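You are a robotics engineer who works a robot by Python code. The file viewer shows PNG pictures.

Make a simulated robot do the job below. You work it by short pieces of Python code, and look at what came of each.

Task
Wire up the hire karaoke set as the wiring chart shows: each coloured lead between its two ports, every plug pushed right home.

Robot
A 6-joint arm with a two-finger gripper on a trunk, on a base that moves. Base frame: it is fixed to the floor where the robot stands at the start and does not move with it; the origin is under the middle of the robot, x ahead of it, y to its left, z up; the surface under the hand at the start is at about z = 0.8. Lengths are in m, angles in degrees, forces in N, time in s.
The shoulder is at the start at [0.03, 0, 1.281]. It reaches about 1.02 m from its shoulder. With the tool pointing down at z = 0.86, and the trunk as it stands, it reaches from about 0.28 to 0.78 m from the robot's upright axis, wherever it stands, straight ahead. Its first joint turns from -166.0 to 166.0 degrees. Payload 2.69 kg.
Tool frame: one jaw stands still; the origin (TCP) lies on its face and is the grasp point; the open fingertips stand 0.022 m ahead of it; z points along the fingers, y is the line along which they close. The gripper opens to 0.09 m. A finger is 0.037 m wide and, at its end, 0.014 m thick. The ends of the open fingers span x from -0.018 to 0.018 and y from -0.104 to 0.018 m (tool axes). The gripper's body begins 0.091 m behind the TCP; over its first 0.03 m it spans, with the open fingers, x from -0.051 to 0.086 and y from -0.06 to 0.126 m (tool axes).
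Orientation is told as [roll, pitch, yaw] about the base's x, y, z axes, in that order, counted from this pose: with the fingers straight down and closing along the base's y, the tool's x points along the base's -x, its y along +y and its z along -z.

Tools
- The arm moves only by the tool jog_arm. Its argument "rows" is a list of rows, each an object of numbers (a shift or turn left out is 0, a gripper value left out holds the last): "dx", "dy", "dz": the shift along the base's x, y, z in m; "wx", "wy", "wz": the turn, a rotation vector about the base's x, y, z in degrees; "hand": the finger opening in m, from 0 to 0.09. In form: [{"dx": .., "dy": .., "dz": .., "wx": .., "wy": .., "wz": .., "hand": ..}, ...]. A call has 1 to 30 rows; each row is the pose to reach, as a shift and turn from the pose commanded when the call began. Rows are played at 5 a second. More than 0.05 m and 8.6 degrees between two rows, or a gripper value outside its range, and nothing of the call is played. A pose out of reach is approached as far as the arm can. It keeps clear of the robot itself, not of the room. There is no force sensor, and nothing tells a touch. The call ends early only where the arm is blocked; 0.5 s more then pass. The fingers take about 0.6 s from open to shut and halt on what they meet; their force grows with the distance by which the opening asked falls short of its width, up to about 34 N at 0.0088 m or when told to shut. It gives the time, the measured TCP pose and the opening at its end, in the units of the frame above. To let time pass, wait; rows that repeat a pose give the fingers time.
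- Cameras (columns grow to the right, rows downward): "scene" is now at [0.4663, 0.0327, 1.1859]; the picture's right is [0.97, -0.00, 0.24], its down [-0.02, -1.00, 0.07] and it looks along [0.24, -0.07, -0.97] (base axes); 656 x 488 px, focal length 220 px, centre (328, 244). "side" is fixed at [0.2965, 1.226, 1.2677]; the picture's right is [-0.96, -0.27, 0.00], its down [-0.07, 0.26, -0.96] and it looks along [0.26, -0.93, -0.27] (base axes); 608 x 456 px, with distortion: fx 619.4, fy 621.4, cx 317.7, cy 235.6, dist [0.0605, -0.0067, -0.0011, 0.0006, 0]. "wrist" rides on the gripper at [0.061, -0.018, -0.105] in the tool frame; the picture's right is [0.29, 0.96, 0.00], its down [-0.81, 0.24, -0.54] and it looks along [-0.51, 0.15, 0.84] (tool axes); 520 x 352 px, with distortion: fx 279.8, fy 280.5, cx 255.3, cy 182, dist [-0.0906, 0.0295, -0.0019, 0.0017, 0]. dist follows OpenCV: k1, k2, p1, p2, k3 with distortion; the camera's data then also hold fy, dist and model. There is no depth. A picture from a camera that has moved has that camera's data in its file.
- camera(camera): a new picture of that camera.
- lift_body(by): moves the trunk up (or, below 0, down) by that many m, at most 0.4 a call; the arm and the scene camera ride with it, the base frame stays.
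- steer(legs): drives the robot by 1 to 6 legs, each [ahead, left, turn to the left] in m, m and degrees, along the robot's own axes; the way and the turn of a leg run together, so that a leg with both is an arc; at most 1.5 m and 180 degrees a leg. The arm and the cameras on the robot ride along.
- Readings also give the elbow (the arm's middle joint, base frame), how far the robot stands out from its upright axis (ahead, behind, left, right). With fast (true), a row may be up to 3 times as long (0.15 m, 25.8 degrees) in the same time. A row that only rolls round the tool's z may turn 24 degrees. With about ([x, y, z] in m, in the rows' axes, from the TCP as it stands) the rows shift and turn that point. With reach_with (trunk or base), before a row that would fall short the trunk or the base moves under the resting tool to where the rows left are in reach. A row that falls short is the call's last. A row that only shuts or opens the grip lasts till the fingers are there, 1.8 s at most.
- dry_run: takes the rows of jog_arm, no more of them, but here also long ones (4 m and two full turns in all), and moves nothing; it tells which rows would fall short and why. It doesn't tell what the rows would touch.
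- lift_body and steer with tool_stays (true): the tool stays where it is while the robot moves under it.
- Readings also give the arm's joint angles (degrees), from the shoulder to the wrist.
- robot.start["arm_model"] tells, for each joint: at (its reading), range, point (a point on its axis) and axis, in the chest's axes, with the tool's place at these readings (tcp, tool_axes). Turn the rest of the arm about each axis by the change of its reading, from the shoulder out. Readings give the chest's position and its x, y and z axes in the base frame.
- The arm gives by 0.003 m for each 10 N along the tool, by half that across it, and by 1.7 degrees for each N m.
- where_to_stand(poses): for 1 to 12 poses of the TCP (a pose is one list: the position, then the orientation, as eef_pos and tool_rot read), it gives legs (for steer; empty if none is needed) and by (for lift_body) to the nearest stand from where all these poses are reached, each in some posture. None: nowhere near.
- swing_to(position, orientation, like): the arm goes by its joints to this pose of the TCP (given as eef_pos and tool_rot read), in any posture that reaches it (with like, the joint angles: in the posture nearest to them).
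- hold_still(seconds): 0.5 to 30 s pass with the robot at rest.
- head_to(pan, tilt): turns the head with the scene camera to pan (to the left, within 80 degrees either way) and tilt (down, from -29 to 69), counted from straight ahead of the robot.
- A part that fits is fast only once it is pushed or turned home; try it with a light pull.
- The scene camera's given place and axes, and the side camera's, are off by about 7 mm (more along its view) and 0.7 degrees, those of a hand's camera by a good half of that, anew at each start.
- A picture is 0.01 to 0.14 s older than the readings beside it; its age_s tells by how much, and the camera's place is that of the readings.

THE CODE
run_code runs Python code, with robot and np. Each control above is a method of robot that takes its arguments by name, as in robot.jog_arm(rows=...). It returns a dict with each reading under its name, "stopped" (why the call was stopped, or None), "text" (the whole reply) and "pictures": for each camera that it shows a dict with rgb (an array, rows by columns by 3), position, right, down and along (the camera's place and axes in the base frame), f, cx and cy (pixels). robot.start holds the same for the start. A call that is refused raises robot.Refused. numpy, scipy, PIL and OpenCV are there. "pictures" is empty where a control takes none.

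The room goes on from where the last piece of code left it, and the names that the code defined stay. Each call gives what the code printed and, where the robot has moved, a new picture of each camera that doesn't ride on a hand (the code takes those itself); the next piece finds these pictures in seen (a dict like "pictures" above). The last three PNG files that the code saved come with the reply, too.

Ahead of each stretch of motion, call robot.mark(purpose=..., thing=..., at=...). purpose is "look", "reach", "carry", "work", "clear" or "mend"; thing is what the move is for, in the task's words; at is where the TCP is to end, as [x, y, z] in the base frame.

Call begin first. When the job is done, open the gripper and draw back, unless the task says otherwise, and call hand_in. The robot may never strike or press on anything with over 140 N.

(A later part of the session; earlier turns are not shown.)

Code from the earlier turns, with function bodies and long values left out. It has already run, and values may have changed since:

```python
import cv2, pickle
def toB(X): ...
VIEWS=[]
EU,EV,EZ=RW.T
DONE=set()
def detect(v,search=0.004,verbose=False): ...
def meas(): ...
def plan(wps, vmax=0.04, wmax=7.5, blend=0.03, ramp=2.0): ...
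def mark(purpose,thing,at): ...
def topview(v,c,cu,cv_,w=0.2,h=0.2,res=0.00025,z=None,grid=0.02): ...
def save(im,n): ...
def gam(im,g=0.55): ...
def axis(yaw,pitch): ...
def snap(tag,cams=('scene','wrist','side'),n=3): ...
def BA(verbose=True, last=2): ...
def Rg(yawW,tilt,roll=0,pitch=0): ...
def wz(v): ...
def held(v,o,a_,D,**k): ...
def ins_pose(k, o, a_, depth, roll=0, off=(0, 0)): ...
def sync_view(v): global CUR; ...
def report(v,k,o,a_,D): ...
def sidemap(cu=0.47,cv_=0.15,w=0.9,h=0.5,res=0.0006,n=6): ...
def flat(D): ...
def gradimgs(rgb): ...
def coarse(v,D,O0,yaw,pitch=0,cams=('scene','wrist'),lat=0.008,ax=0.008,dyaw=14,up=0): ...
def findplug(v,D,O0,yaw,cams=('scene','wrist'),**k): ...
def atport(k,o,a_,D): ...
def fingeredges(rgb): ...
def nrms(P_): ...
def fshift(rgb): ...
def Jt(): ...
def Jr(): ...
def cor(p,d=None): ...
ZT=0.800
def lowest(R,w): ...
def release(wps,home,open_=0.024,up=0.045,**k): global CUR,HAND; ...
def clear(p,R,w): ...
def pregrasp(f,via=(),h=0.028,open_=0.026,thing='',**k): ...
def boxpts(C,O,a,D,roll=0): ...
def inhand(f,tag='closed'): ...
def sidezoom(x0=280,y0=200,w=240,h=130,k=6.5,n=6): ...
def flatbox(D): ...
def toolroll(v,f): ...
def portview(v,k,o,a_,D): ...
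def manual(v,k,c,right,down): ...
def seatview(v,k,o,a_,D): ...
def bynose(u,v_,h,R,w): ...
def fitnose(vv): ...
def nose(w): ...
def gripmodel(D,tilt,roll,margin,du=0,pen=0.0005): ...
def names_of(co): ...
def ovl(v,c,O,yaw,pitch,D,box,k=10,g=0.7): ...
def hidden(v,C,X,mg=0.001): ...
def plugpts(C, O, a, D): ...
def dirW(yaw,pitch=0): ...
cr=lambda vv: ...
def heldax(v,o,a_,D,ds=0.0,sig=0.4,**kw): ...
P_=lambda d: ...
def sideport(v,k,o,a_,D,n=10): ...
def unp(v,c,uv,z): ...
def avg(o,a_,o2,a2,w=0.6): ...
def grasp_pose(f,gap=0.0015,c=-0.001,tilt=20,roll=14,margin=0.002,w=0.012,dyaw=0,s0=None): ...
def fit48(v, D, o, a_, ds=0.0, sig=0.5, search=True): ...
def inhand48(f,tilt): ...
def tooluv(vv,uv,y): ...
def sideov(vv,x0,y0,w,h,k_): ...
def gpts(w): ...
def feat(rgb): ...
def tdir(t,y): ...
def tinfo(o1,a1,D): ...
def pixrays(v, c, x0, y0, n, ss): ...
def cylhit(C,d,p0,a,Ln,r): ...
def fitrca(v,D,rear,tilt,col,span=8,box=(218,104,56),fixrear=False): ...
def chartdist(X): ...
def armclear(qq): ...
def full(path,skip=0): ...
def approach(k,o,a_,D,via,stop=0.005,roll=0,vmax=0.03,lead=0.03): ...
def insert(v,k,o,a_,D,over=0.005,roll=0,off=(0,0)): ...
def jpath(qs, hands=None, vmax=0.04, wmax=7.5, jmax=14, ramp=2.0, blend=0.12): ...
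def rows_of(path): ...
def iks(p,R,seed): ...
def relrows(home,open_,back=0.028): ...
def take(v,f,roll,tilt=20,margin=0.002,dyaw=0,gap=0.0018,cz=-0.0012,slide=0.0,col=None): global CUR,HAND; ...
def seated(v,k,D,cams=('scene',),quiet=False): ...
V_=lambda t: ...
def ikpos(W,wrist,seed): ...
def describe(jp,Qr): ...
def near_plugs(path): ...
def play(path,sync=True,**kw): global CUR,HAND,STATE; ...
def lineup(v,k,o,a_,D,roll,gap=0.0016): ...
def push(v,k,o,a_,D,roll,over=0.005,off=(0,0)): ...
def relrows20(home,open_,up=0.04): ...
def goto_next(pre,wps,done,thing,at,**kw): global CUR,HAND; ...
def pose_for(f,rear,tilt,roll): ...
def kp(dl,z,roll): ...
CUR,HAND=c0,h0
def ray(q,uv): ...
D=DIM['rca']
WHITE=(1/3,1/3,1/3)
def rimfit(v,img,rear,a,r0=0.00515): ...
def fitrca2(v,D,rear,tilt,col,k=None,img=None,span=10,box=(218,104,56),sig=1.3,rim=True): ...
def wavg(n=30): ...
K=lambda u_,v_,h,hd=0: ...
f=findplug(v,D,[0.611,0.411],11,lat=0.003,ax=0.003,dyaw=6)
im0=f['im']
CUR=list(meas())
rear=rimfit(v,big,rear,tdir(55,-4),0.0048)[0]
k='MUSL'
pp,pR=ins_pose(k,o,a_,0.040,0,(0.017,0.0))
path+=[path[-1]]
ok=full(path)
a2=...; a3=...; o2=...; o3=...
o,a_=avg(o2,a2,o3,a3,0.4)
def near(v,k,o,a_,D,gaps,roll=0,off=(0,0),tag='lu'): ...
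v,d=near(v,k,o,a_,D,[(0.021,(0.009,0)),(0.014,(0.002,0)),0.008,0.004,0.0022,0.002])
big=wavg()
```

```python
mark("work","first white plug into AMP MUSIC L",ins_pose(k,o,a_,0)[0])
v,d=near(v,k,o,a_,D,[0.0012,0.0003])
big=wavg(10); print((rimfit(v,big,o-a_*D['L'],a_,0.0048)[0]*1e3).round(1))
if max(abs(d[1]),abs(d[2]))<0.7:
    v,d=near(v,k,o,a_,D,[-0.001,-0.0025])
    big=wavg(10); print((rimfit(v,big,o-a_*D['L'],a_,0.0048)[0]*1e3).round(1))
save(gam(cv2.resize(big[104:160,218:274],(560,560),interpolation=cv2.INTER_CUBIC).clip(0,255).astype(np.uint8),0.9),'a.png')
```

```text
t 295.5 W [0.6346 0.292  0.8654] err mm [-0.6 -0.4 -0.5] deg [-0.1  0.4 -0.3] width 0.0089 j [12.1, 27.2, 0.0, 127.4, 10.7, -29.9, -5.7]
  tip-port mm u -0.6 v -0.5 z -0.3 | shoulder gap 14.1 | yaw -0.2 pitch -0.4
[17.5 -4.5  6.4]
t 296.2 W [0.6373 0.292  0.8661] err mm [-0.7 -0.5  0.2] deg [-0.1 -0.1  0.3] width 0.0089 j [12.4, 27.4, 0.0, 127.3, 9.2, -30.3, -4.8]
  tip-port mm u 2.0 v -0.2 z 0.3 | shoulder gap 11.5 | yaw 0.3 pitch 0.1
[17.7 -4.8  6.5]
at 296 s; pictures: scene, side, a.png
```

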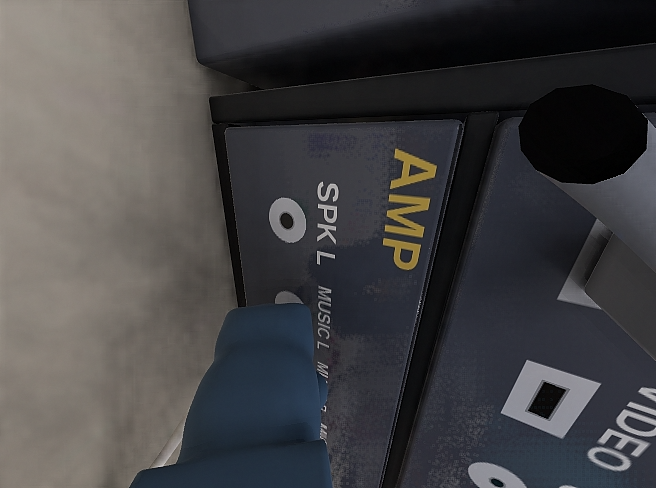

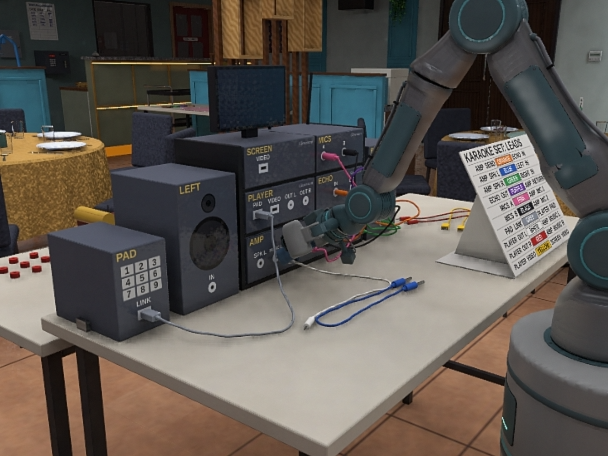

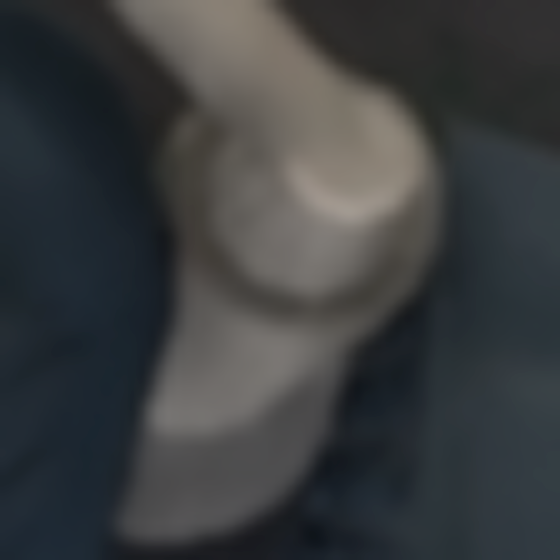

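```python
def finish(v,k,o,a_,D,d,roll=0,over=0.005):
    sync_view(v); P_=lambda x:ins_pose(k,o,a_,x,roll)[0]; R=ins_pose(k,o,a_,0,roll)[1]; x=D['l']-d[0]*1e-3; ds=[]
    st=0.002
    while x>0.004: x-=st; ds.append(x); st=0.004 if D['l']<0.02 else min(0.007,st*2)
    ds+=[(x-over)/2,-over,-over]; play([(P_(x),R,HAND) for x in ds],sync=False)
    v=snap('in'+k); detect(v,0.002); v['obs']={kk:oo for kk,oo in v['obs'].items() if kk[1]!=k}; BA(False); d=report(v,k,o,a_,D)
    return v,d,(P_(0.0),R)
v,d,HOME=finish(v,k,o,a_,D,d)
big=wavg(10); print((rimfit(v,big,o-a_*D['L'],a_,0.0048)[0]*1e3).round(1))
save(np.hstack([gam(cv2.resize(big[104:160,218:274],(560,560),interpolation=cv2.INTER_CUBIC).clip(0,255).astype(np.uint8),0.7),sideport(v,k,o,a_,D)]),'a.png')
im,vv=sidemap(0.50,0.36,0.5,0.34,0.0004,n=10); save(im,'b.png')
```

```text
t 297.4 W [0.6503 0.2919 0.8645] err mm [-3.6 -0.7 -1.4] deg [ 0.4  0.8 -0.2] width 0.0085 j [12.5, 28.5, 0.0, 124.6, 10.1, -28.0, -5.0]
  tip-port mm u 13.4 v -0.2 z -1.2 | shoulder gap 0.1 | yaw -0.3 pitch -0.7
[17.9 -4.5  6.7]
at 297 s; pictures: scene, side, a.png, b.png
```

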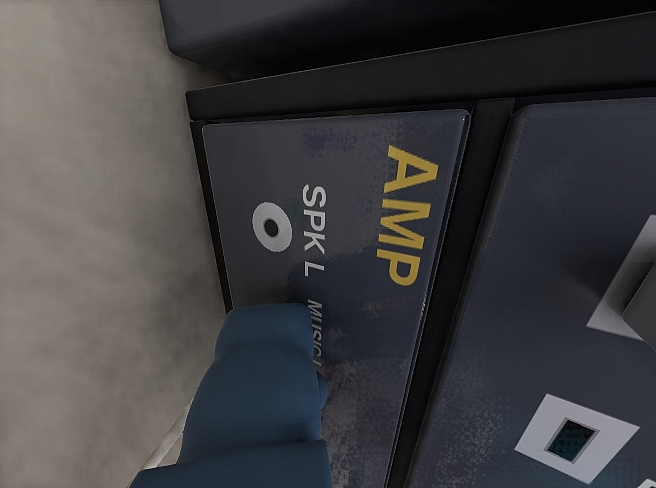

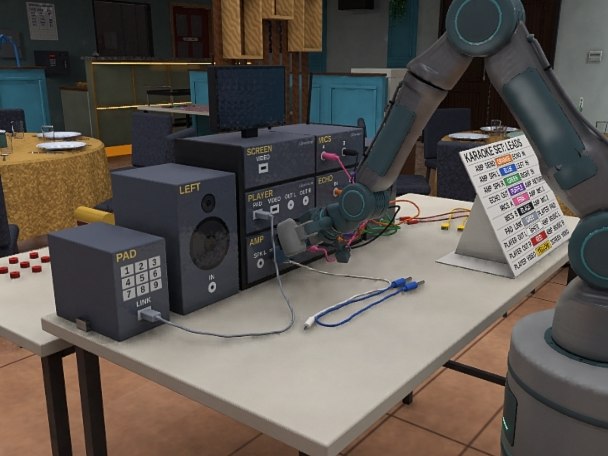

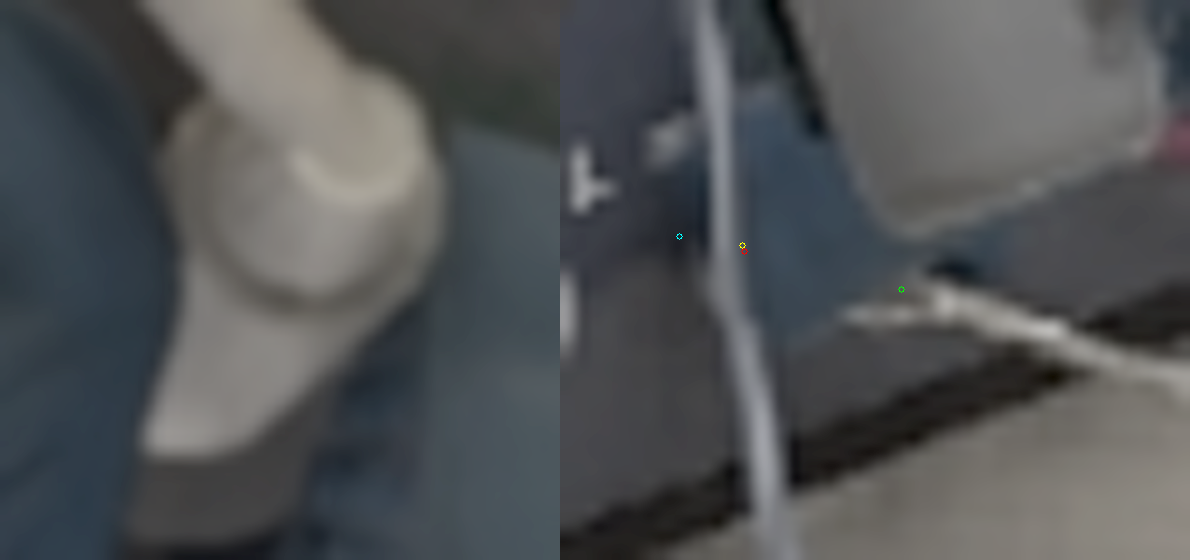

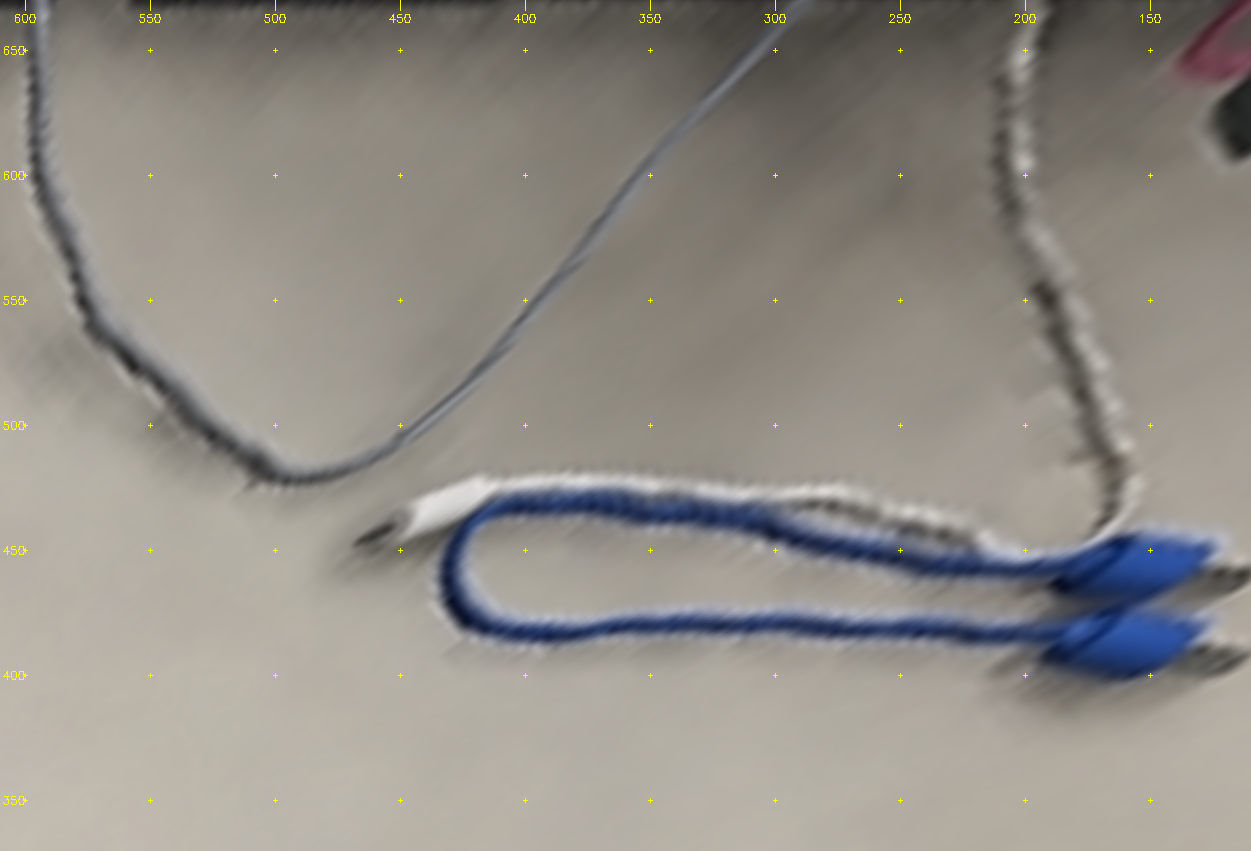

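```python
DONE.add('MUSL')
f=dict(D=D,O=np.array([0.4585,0.452,ZT+D['R']]),yaw=110,pitch=0,roll=0)
KW=dict(tilt=56,roll=7.5,margin=0.0012,dyaw=-4)
gp,gR=grasp_pose(f,w=0.026,**KW); pg=gp+EZ*0.026+axis(106,0)*0.008
wps=[(toB([0.565,0.305,0.897]),Rg(16,54,0),0.026),(toB([0.492,0.372,0.895]),Rg(64,55,4)),(pg+EZ*0.015-EV*0.006,gR),(pg,gR)]
v=goto_next(relrows(HOME,0.02),wps,"white plug in AMP MUSIC L","second white plug",gp)
f=findplug(v,D,f['O'],f['yaw'],lat=0.006,ax=0.006,dyaw=8); save(np.hstack([f['im'],wz(v)]),'a.png'); save(v['pics']['wrist']['rgb'],'b.png'); save(topview(v,'scene',0.465,0.43,0.12,0.10,0.00012,z=ZT+0.004,grid=0.01),'c.png')
```

```text
OK rows 21 err 0.0000 min [  12.   17.  111. -122.  -71.   -7.] max [ 24.  37. 138.  11. -27.  43.] step [ 2.  4.  5. 15.  4.  8.]
  clear of panel, chart (mm) [  7 159] at rows [ 0 10] of 18
  arm clear of chart, cabinets [168  90] at [14 21]
  plugs {'PPAD': 41, 'MUSL': 11}
t 298.5 W [0.6468 0.2939 0.8651] err mm [-0.  -0.6 -0.8] deg [ 0.4  0.2 -0.1] width 0.0196 j [12.2, 28.3, 0.0, 125.5, 10.3, -29.3, -4.9]
t 302.7 W [0.4614 0.4297 0.8559] err mm [-0.5 -1.7  0.7] deg [ 0.2  0.4 -0.2] width 0.0257 j [17.9, 36.4, 0.0, 111.7, -122.2, -70.3, 41.6]
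plug [457.25 456.02 806.01 110.94   0.56   0.  ] sd [0.05 0.1  0.07 0.16 0.15 0.01] n [31, 45] inl 66 / 76
at 303 s; pictures: scene, side, a.png, b.png, c.png
```

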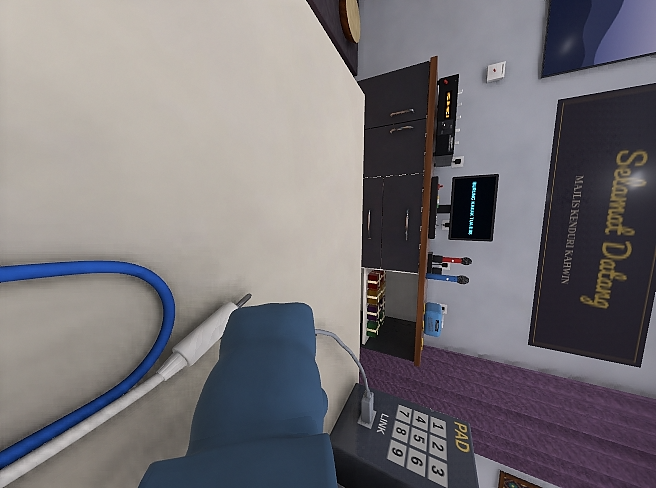

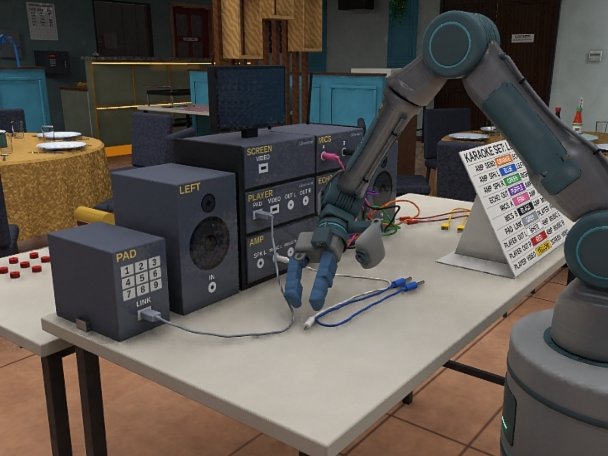

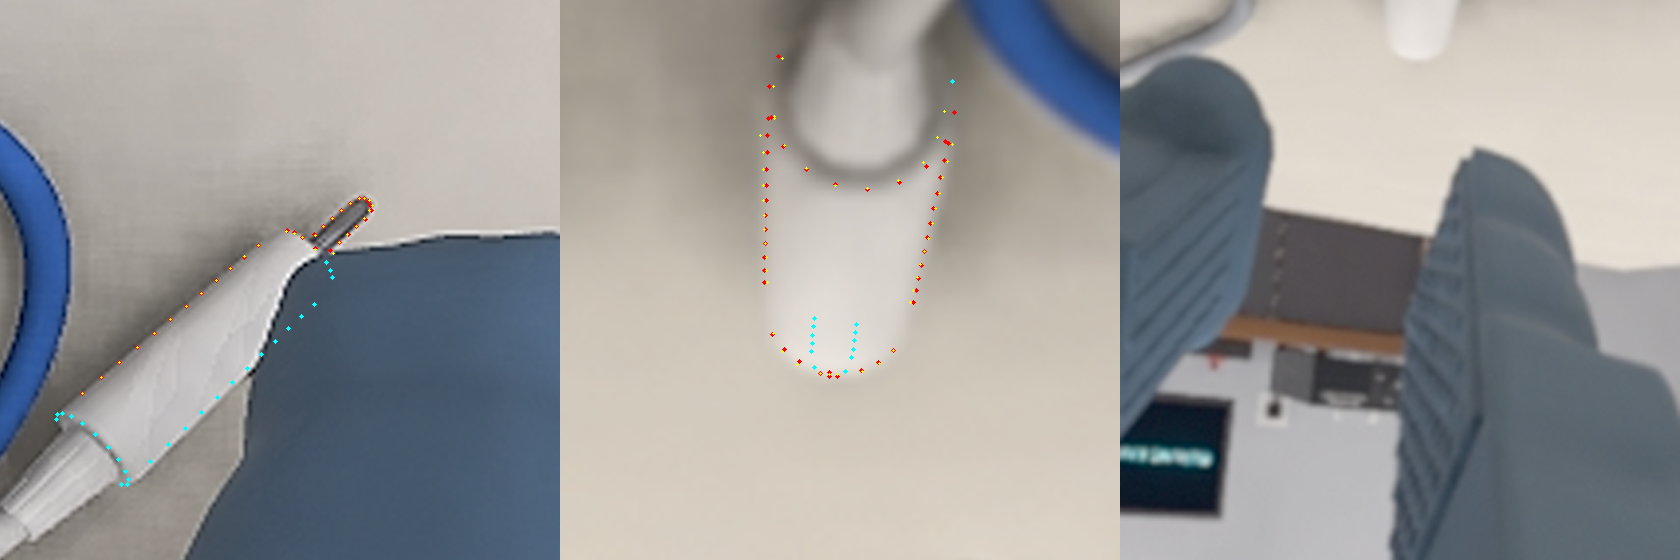

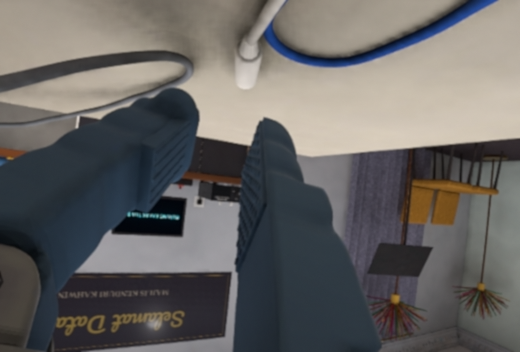

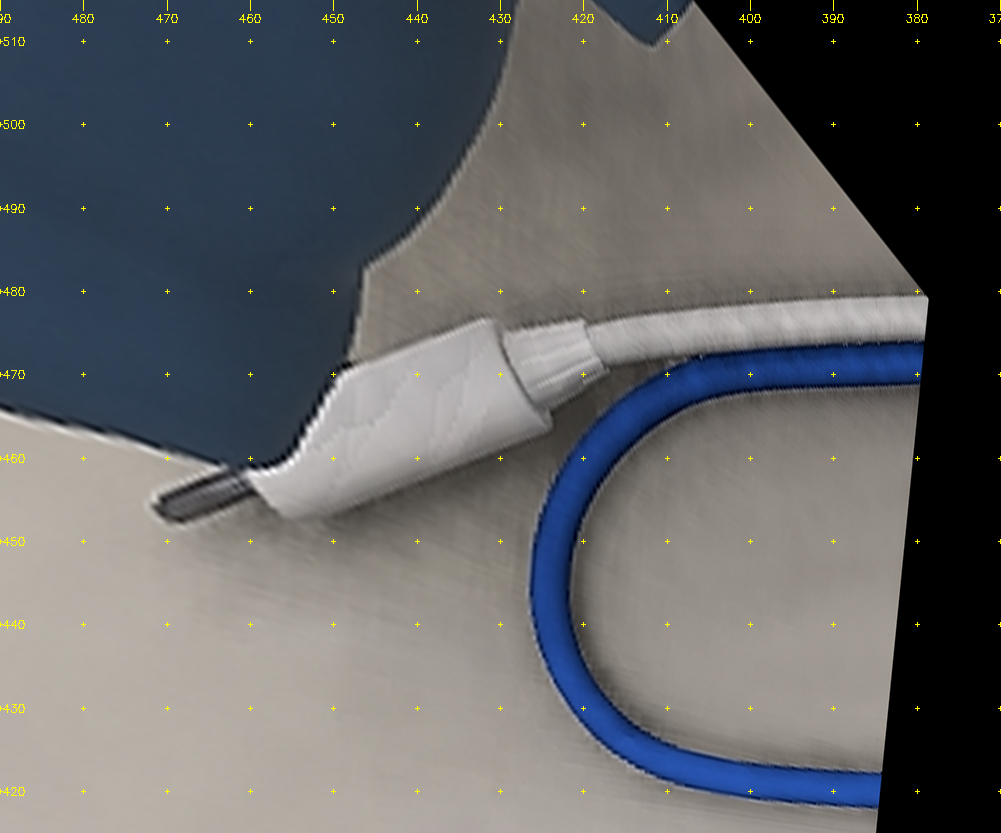

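```python
v,_,o,a_=take(v,f,7.5,tilt=56,margin=0.0010,dyaw=-4,col=WHITE,slide=0.006); CUR=list(meas())
rear=(toB(f['O'])-axis(f['yaw'],0)*D['L']-v['pos'])@v['R']; rear[1]=-0.0046
big=wavg(); rear=rimfit(v,big,rear,tdir(55,-4),0.0048)[0]; print((rear*1e3).round(1))
a_=tdir(56,-5); o=rear+a_*D['L']; f2,o2,a2=held(v,o,a_,D,rngs=(0.0012,0.001,0.0008),cams=('wrist','side'))
save(np.hstack([f2['im'],gam(cv2.resize(big[104:160,218:274],(560,560),interpolation=cv2.INTER_CUBIC).clip(0,255).astype(np.uint8),0.9)]),'a.png')
```

```text
clear of panel, chart (mm) [ 82 210] at rows [6 6] of 7
t 305.1 W [0.4633 0.4296 0.8278] err mm [ 0.3  1.7 -1.4] deg [ 0.1 -0.1 -0.2] width 0.0177 j [18.0, 39.9, 0.0, 110.8, -122.0, -69.1, 38.7]
t 306.9 W [0.4649 0.4293 0.8247] err mm [1.  1.1 0.1] deg [-0.2  0.2  0.4] width 0.0089 j [17.9, 40.4, 0.0, 110.1, -122.7, -69.2, 39.1]
  rear by the earlier look [17.4 -5.2  7.3]
   o [-4.8 -0.9 30. ] tilt 46.1 yaw 6.9 tip [-14.1   0.7  39.6] rear [17.2 -4.7  7.1]
   rms 31.3 of 32.3
[17.2 -4.8  7. ]
plug [461.36 455.77 806.19 103.26  -1.04   0.  ] sd [0.18 0.36 0.09 0.25 0.25 0.01] n [30, 42] inl 60 / 72
 in tool [-0.  -7.  32.2] tilt 56.3 yaw -4.1 tip [-7.5 -7.9 43.4] rear [17.7 -4.7  5.7]
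at 307 s; pictures: scene, side, a.png
```

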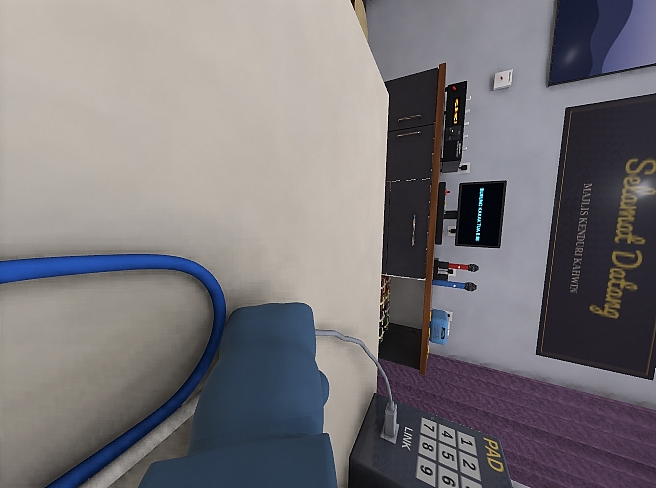

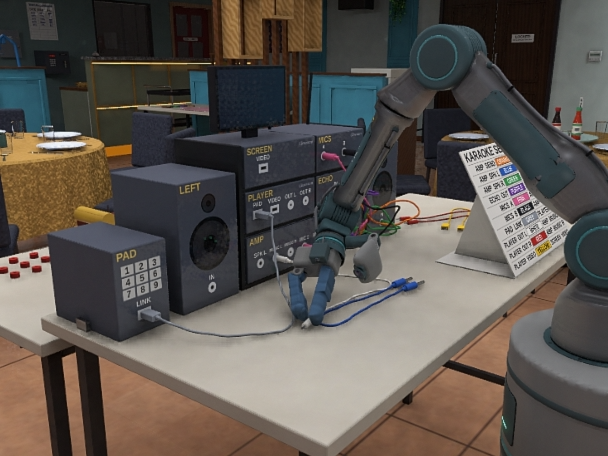

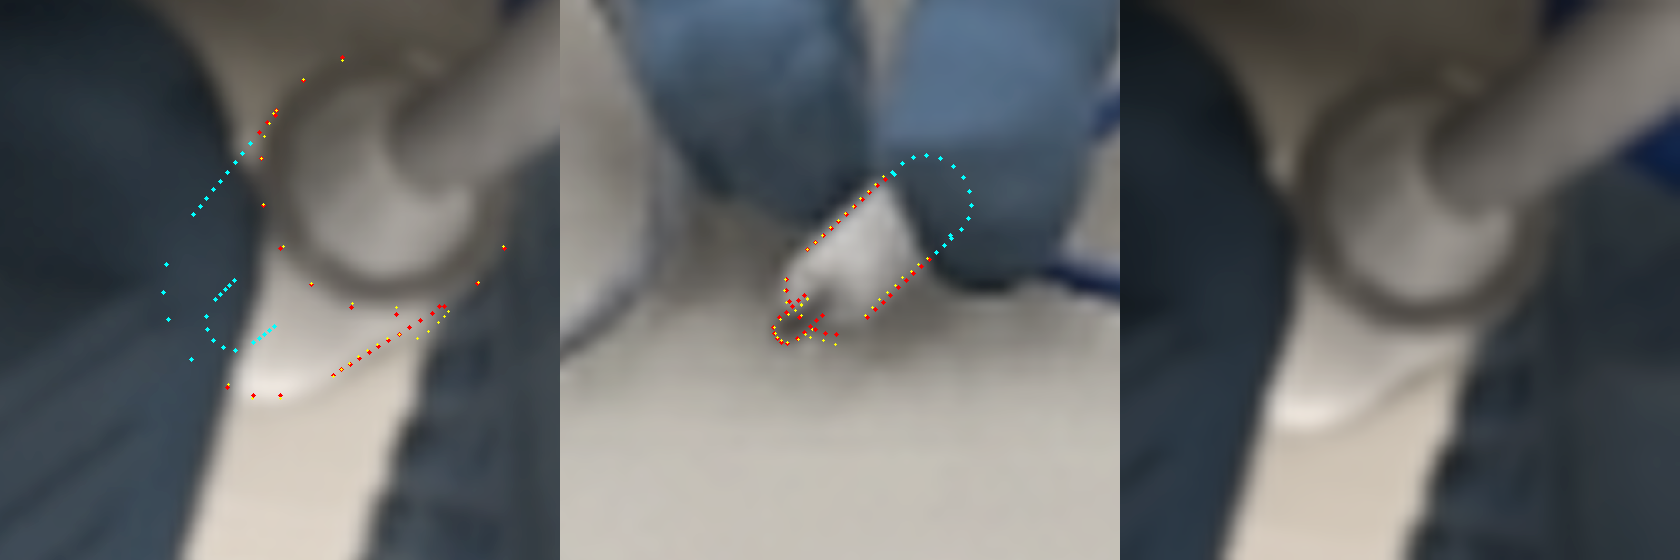

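```python
a_=tdir(55.5,-3.5); o=rear+a_*D['L']; k='OUTL'
pp,pR=ins_pose(k,o,a_,0.038,0,(0.014,0.0))
path=plan([(CUR[0]+EZ*0.032-EV*0.005,CUR[1]),(toB([0.495,0.365,0.915]),Rg(64,56,4)),(pp+EV*0.03-EU*0.035-EZ*0.004,Rg(14,56,0)),(pp,pR)],vmax=0.03,blend=0.018); path+=[path[-1]]; ok=full(path); near_plugs(path)
if ok:
    mark("carry","second white plug to PLAYER OUT L",ins_pose(k,o,a_,D['l']+0.002)[0])
    play(path); v=atport(k,o,a_,D); big=wavg()
    imf,o2,a2=fitrca2(v,D,rear,55,WHITE,None,img=big,sig=0.9); imf3,o3,a3=fitrca2(v,D,rear,55,(1,0,-0.7),None,img=big,sig=1.2)
    save(np.vstack([imf,imf3]),'a.png')
```

```text
OK rows 18 err 0.0000 min [  18.    9.  109. -123.  -71.   -1.] max [ 26.  40. 136.   1. -16.  43.] step [ 2.  4.  4. 18.  5. 12.]
  clear of panel, chart (mm) [ 39 150] at rows [16  7] of 18
  arm clear of chart, cabinets [159  82] at [8 1]
  plugs {}
t 310.7 W [0.6094 0.2546 0.974 ] err mm [-1.1  0.5  0.1] deg [-0.1  0.4  0. ] width 0.0089 j [17.3, 11.0, 0.0, 129.1, 1.7, -15.3, -1.4]
  rings [('scene', 'SPKL'), ('scene', 'MUSR'), ('scene', 'PVID'), ('scene', 'OUTL'), ('scene', 'SVID'), ('wrist', 'SPKL'), ('wrist', 'OUTR'), ('wrist', 'LIN')]
  tip-port mm u -25.3 v 14.1 z 0.3 | shoulder gap 38.8 | yaw -0.0 pitch -0.3
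   o [-1.3 -6.7 33.1] tilt 55.2 yaw -3.2 tip [-9.  -7.5 44.2] rear [16.9 -5.   6.9]
   rms 9.09 of 43.4 | valley [15.23, 11.87, 13.85, 21.95]
   o [-1.3 -6.6 33.1] tilt 55.2 yaw -3.0 tip [-9.  -7.3 44.2] rear [16.9 -5.   6.9]
   rms 3.34 of 19.4 | valley [5.95, 4.5, 5.5, 8.87]
at 311 s; pictures: scene, side, a.png
```

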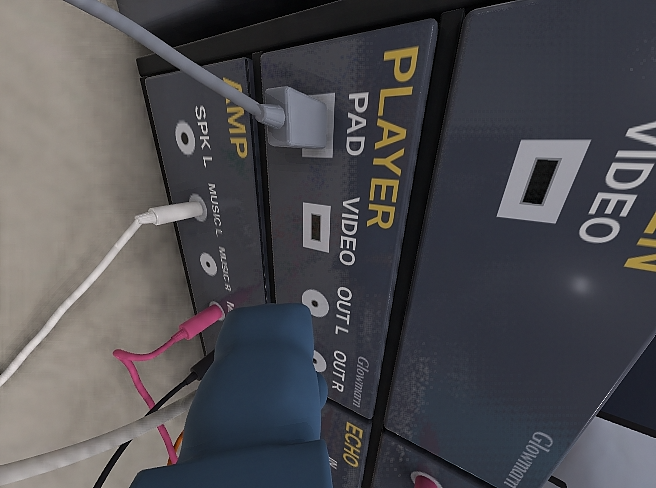

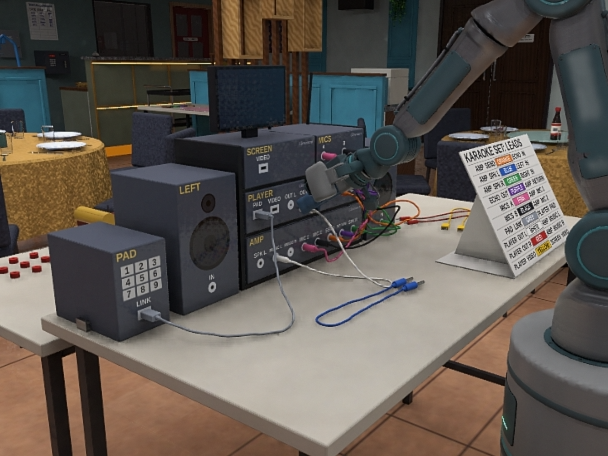

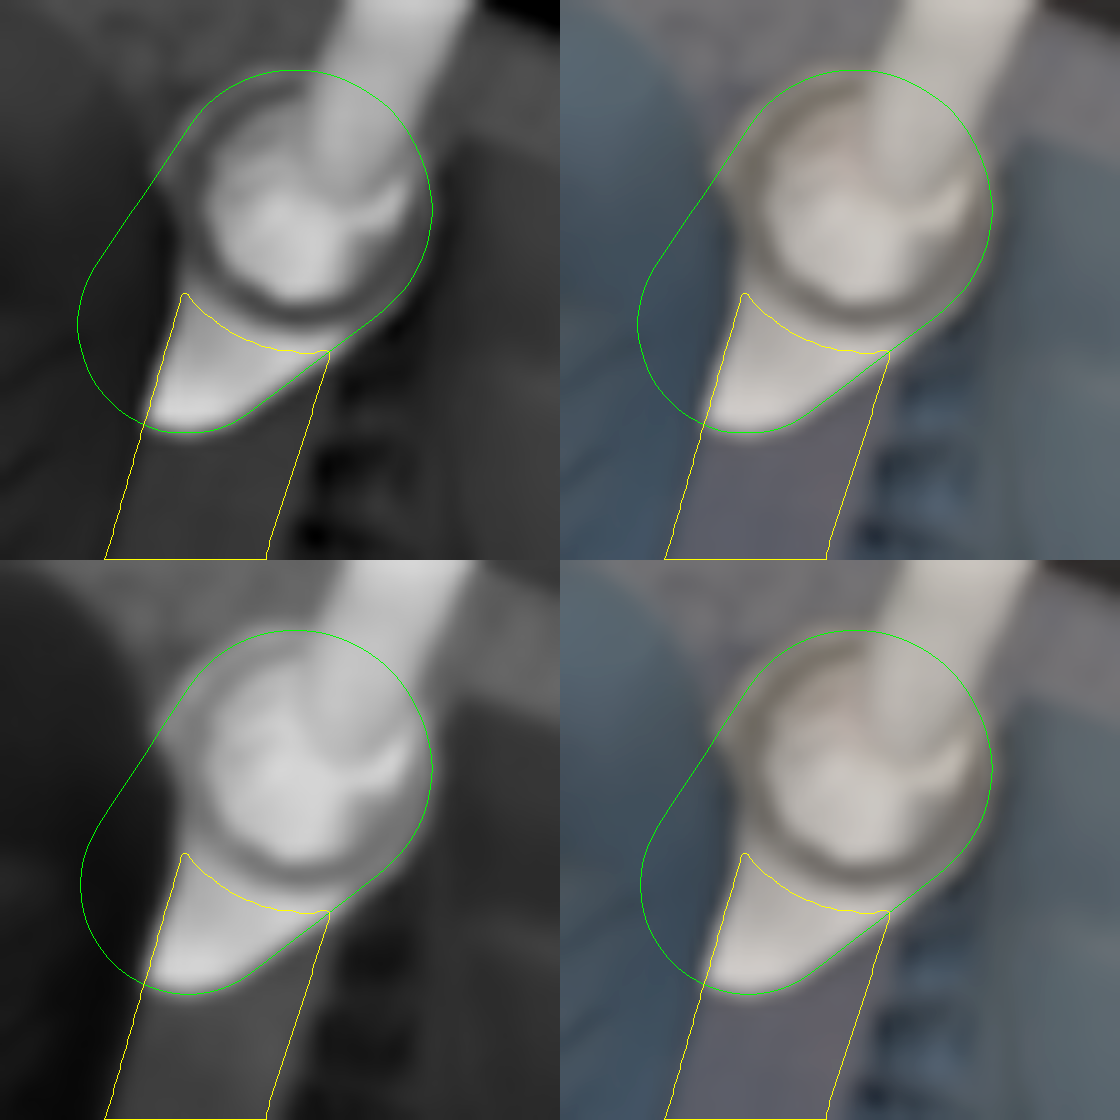

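```python
o,a_=avg(o2,a2,o3,a3,0.4)
def rca_in(v,k,o,a_,D,first,roll=0):
    r0=o-a_*D['L']; v,d=near(v,k,o,a_,D,first,roll); w0=v['width']
    if max(abs(d[1]),abs(d[2]))>0.6: v,d=near(v,k,o,a_,D,[0.0011,0.0004],roll)
    if max(abs(d[1]),abs(d[2]))>1.0: print('STOP off'); return v,d,None
    v,d=near(v,k,o,a_,D,([0.0003] if d[0]<-1.2 else [])+[-0.001,-0.0025],roll)
    r1=rimfit(v,wavg(8),r0,a_,0.0048)[0]; print('  rim shift',((r1-r0)*1e3).round(1))
    if np.linalg.norm(r1-r0)>0.0009 or abs(v['width']-w0)>0.0005: print('STOP shifted'); return v,d,None
    v,d,H=finish(v,k,o,a_,D,d,roll); big=wavg(8); print('  rim shift',((rimfit(v,big,r0,a_,0.0048)[0]-r0)*1e3).round(1))
    save(np.hstack([gam(cv2.resize(big[104:160,218:274],(560,560),interpolation=cv2.INTER_CUBIC).clip(0,255).astype(np.uint8),0.7),sideport(v,k,o,a_,D)]),'a.png'); return v,d,H
seated(v,'MUSL',D)
mark("work","second white plug into PLAYER OUT L",ins_pose(k,o,a_,0)[0])
v,d,HOME=rca_in(v,k,o,a_,D,[(0.019,(0.007,0)),(0.012,(0.001,0)),0.007,0.0035,0.0022,0.002])
im,vv=sidemap(0.47,0.27,0.5,0.34,0.0004,n=10); save(im,'b.png'); save(sidezoom(280,230,170,110,8,n=10),'c.png')
```

```text
MUSL gap mm 0.5 +- 0.5 off [-0.1  0. ] yaw 0.3 pitch -2.5 R 5.83
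t 312.0 W [0.6324 0.2397 0.9728] err mm [-0.8 -0.6 -0.8] deg [-0.  -0.4 -0.2] width 0.0089 j [19.4, 13.6, 0.0, 126.0, -3.4, -15.3, 2.6]
  tip-port mm u -2.7 v -1.1 z -0.3 | shoulder gap 16.2 | yaw -0.2 pitch 0.4
t 312.7 W [0.6357 0.2408 0.9728] err mm [ 1.   0.5 -0.8] deg [-0.1  0.2 -0.2] width 0.0089 j [19.3, 13.7, 0.0, 125.2, -3.3, -14.1, 2.6]
  tip-port mm u -0.6 v -0.1 z -0.2 | shoulder gap 14.1 | yaw -0.1 pitch -0.2
t 313.4 W [0.6374 0.2399 0.9741] err mm [-0.3 -0.5  0.5] deg [-0.  -0.3  0.2] width 0.0081 j [19.5, 14.0, 0.0, 125.0, -5.2, -14.6, 4.1]
  tip-port mm u 2.1 v -0.0 z 0.8 | shoulder gap 11.4 | yaw 0.3 pitch 0.3
  rim shift [0.4 0.3 0.3]
STOP shifted
at 313 s; pictures: scene, side, b.png, c.png
```

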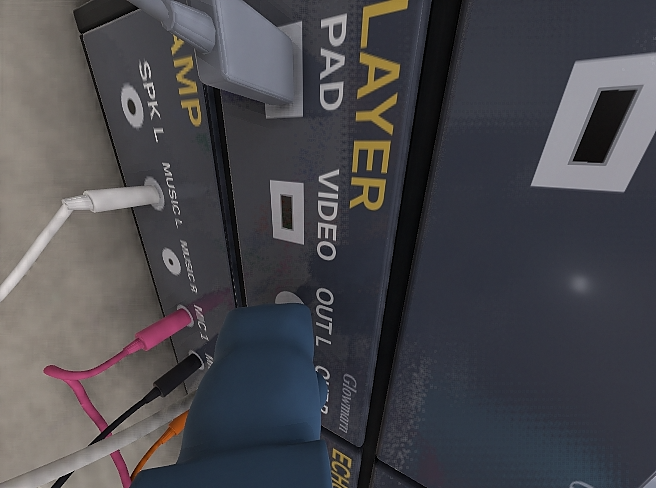

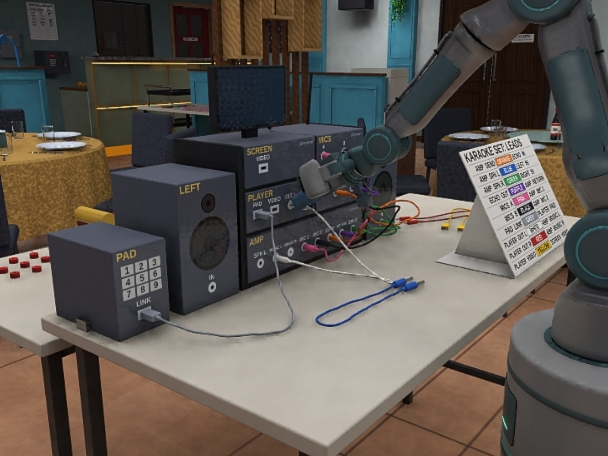

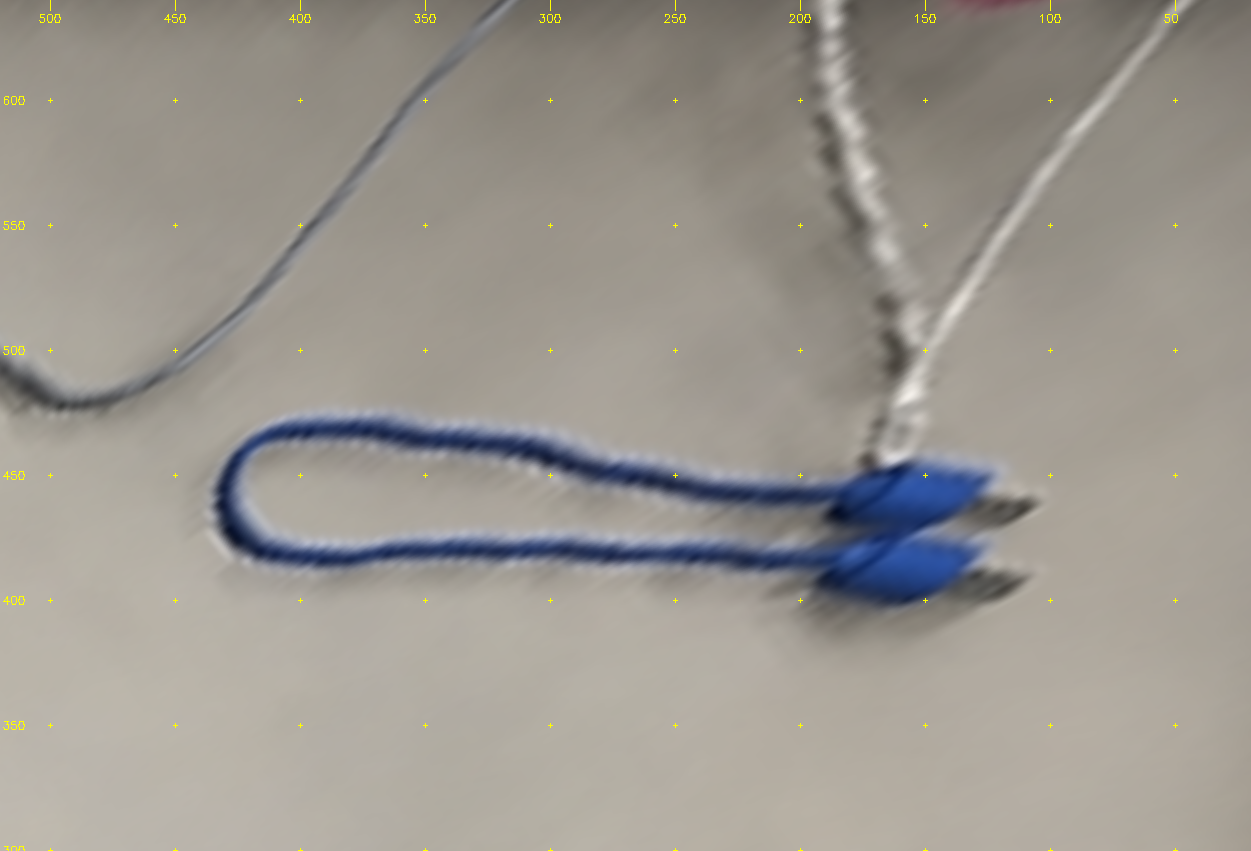

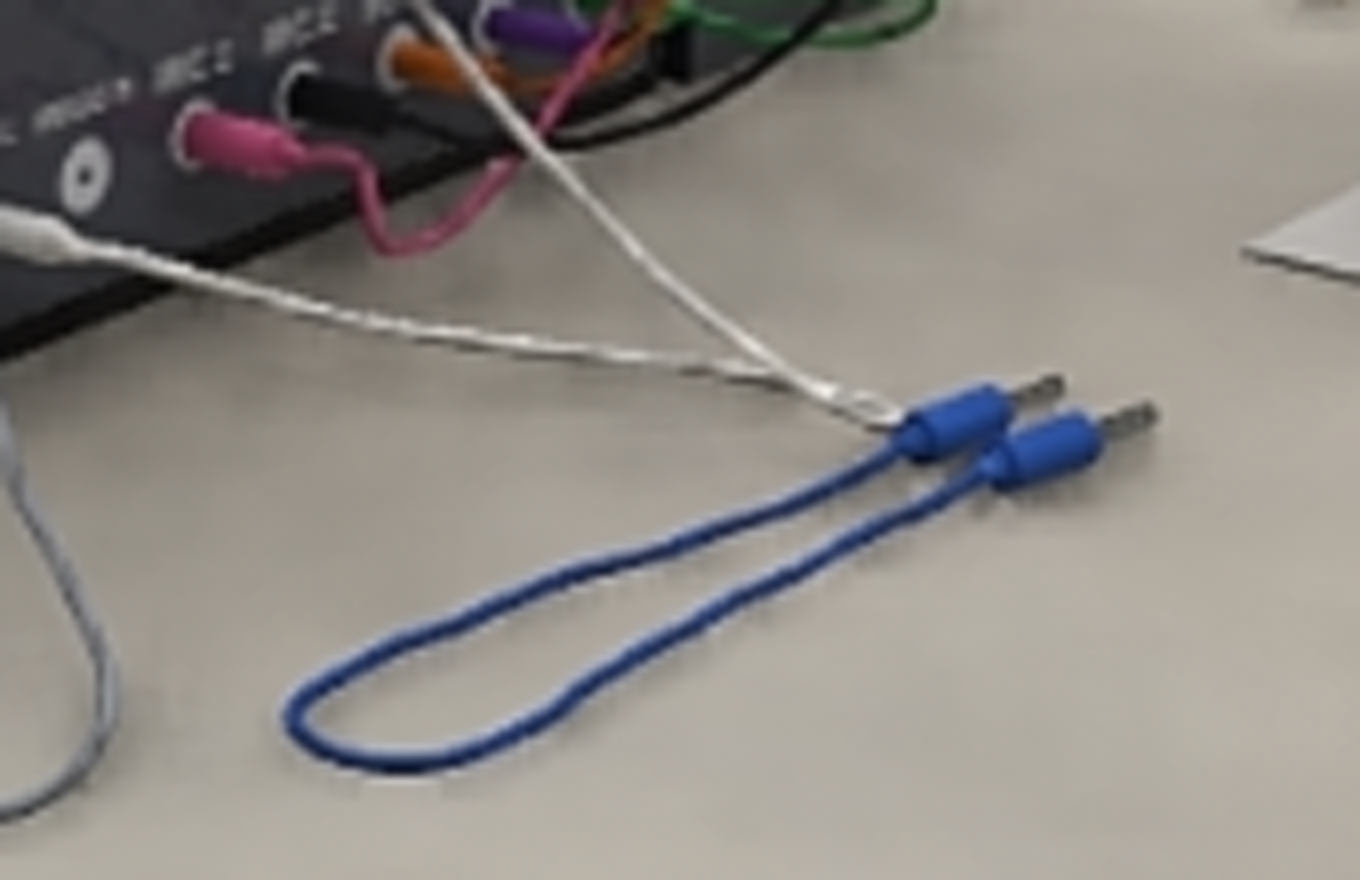

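```python
big2=wavg(40); r0=o-a_*D['L']
imf,o2,a2=fitrca2(v,D,r0,54,(1,0,-0.7),k,img=big2,sig=1.2); report(v,k,o2,a2,D)
imf3,o3,a3=fitrca2(v,D,r0,54,WHITE,k,img=big2,sig=0.9); report(v,k,o3,a3,D)
cr=lambda im:gam(cv2.resize(np.asarray(im,np.float32)[104:160,218:274],(560,560),interpolation=cv2.INTER_CUBIC).clip(0,255).astype(np.uint8),0.9)
lus=[x for x in VIEWS if x.get('tag')=='luOUTL']
save(np.vstack([np.hstack([imf,cr(lus[-2]['pics']['wrist']['rgb'])]),np.hstack([imf3,cr(big2)])]),'a.png'); save(sideport(v,k,o,a_,D,n=20),'b.png')
```

```text
o [-1.1 -6.9 33.2] tilt 54.7 yaw -4.0 tip [-8.9 -7.9 44.2] rear [17.3 -4.6  7.2]
   rms 1.73 of 13.4 | valley [2.19, 1.95, 2.17, 3.13]
  tip-port mm u 2.2 v -0.4 z 0.8 | shoulder gap 11.3 | yaw -0.7 pitch 0.8
   o [-1.3 -7.1 33.1] tilt 54.2 yaw -4.5 tip [-9.2 -8.2 44. ] rear [17.3 -4.6  7.2]
   rms 5.04 of 31.0 | valley [5.88, 5.44, 5.65, 7.5]
  tip-port mm u 2.1 v -0.8 z 1.1 | shoulder gap 11.4 | yaw -1.1 pitch 1.3
at 313 s; pictures: a.png, b.png
```

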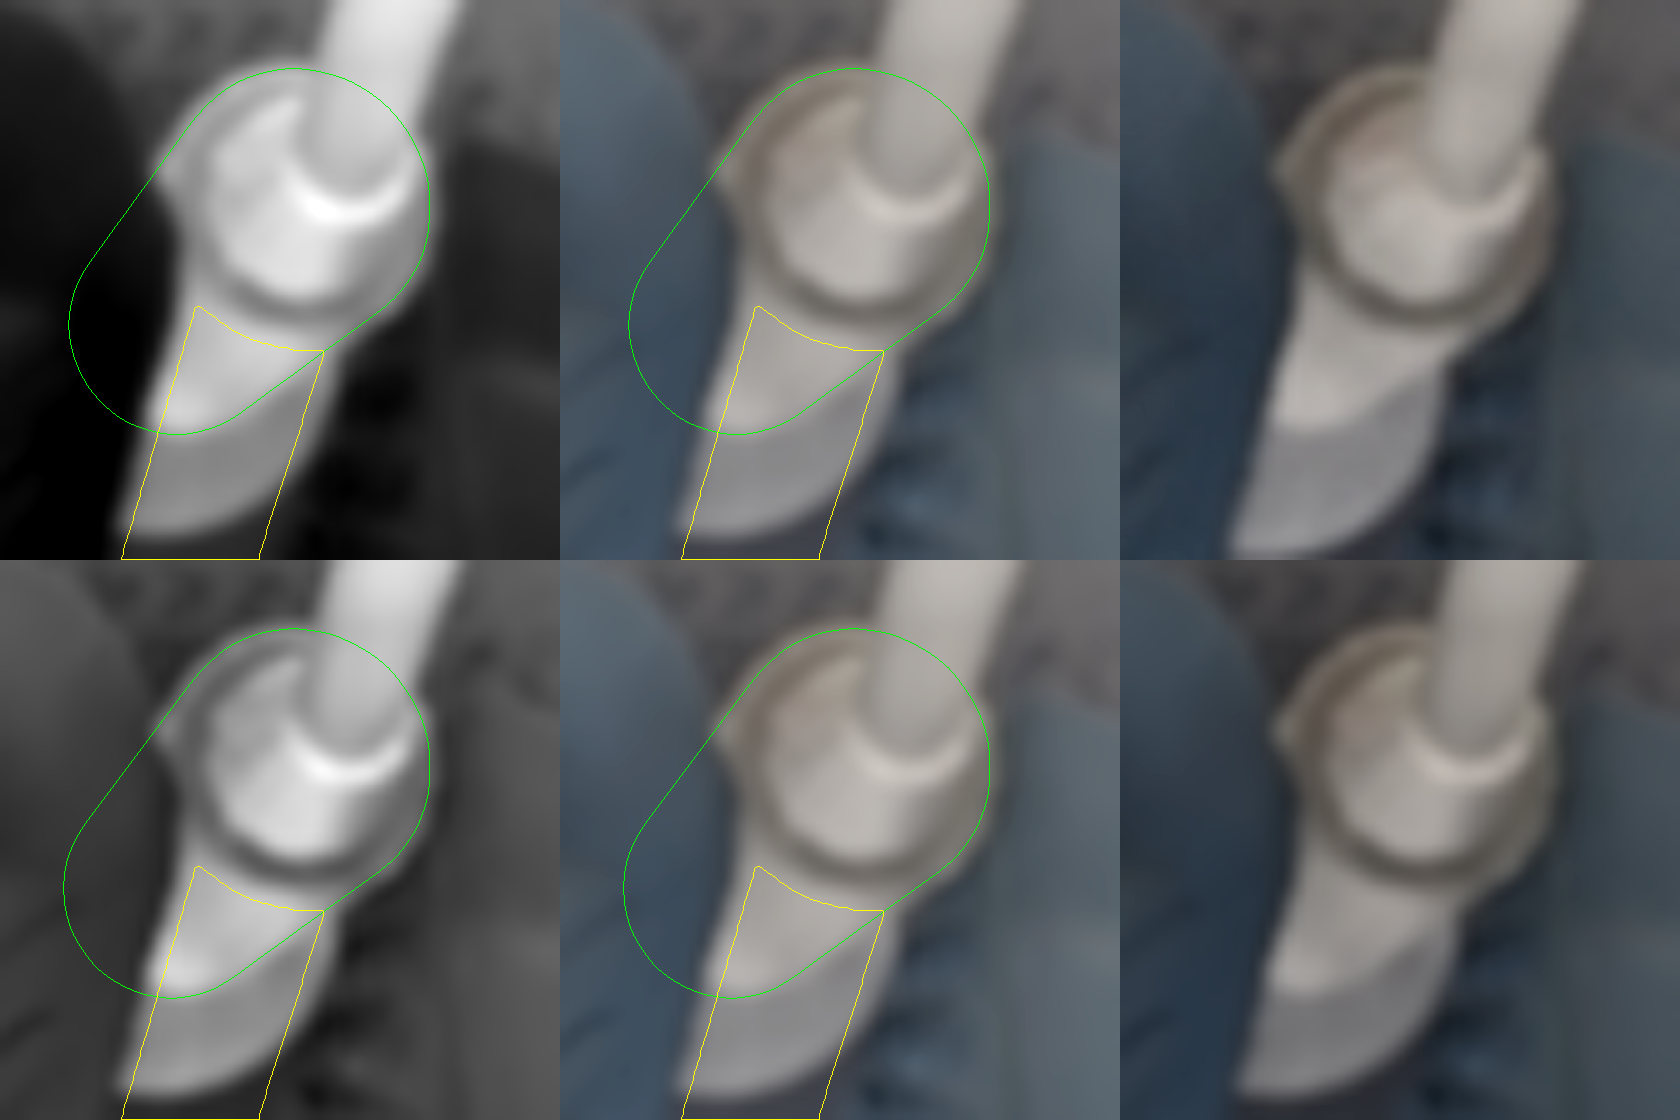

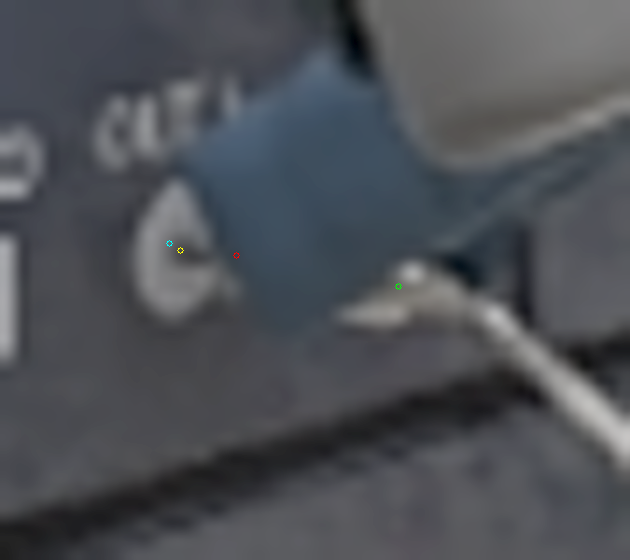

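```python
o,a_=avg(o,a_,o2,a2,0.5); d=report(v,k,o,a_,D)
v,d,HOME=finish(v,k,o,a_,D,d); big=wavg(8); print('  rim shift',((rimfit(v,big,r0,a_,0.0048)[0]-r0)*1e3).round(1))
save(np.hstack([cr(big),sideport(v,k,o,a_,D)]),'a.png')
```

```text
tip-port mm u 2.1 v -0.2 z 0.8 | shoulder gap 11.4 | yaw -0.2 pitch 0.5
t 314.6 W [0.6486 0.2398 0.9736] err mm [-5.1 -0.5 -0.3] deg [-0.1  0.6 -0.3] width 0.0081 j [19.5, 15.6, 0.0, 122.0, -5.5, -12.0, 4.4]
  tip-port mm u 13.5 v -0.2 z -0.6 | shoulder gap 0.0 | yaw -0.3 pitch -0.6
  rim shift [0.5 0.5 0.4]
at 315 s; pictures: scene, side, a.png
```

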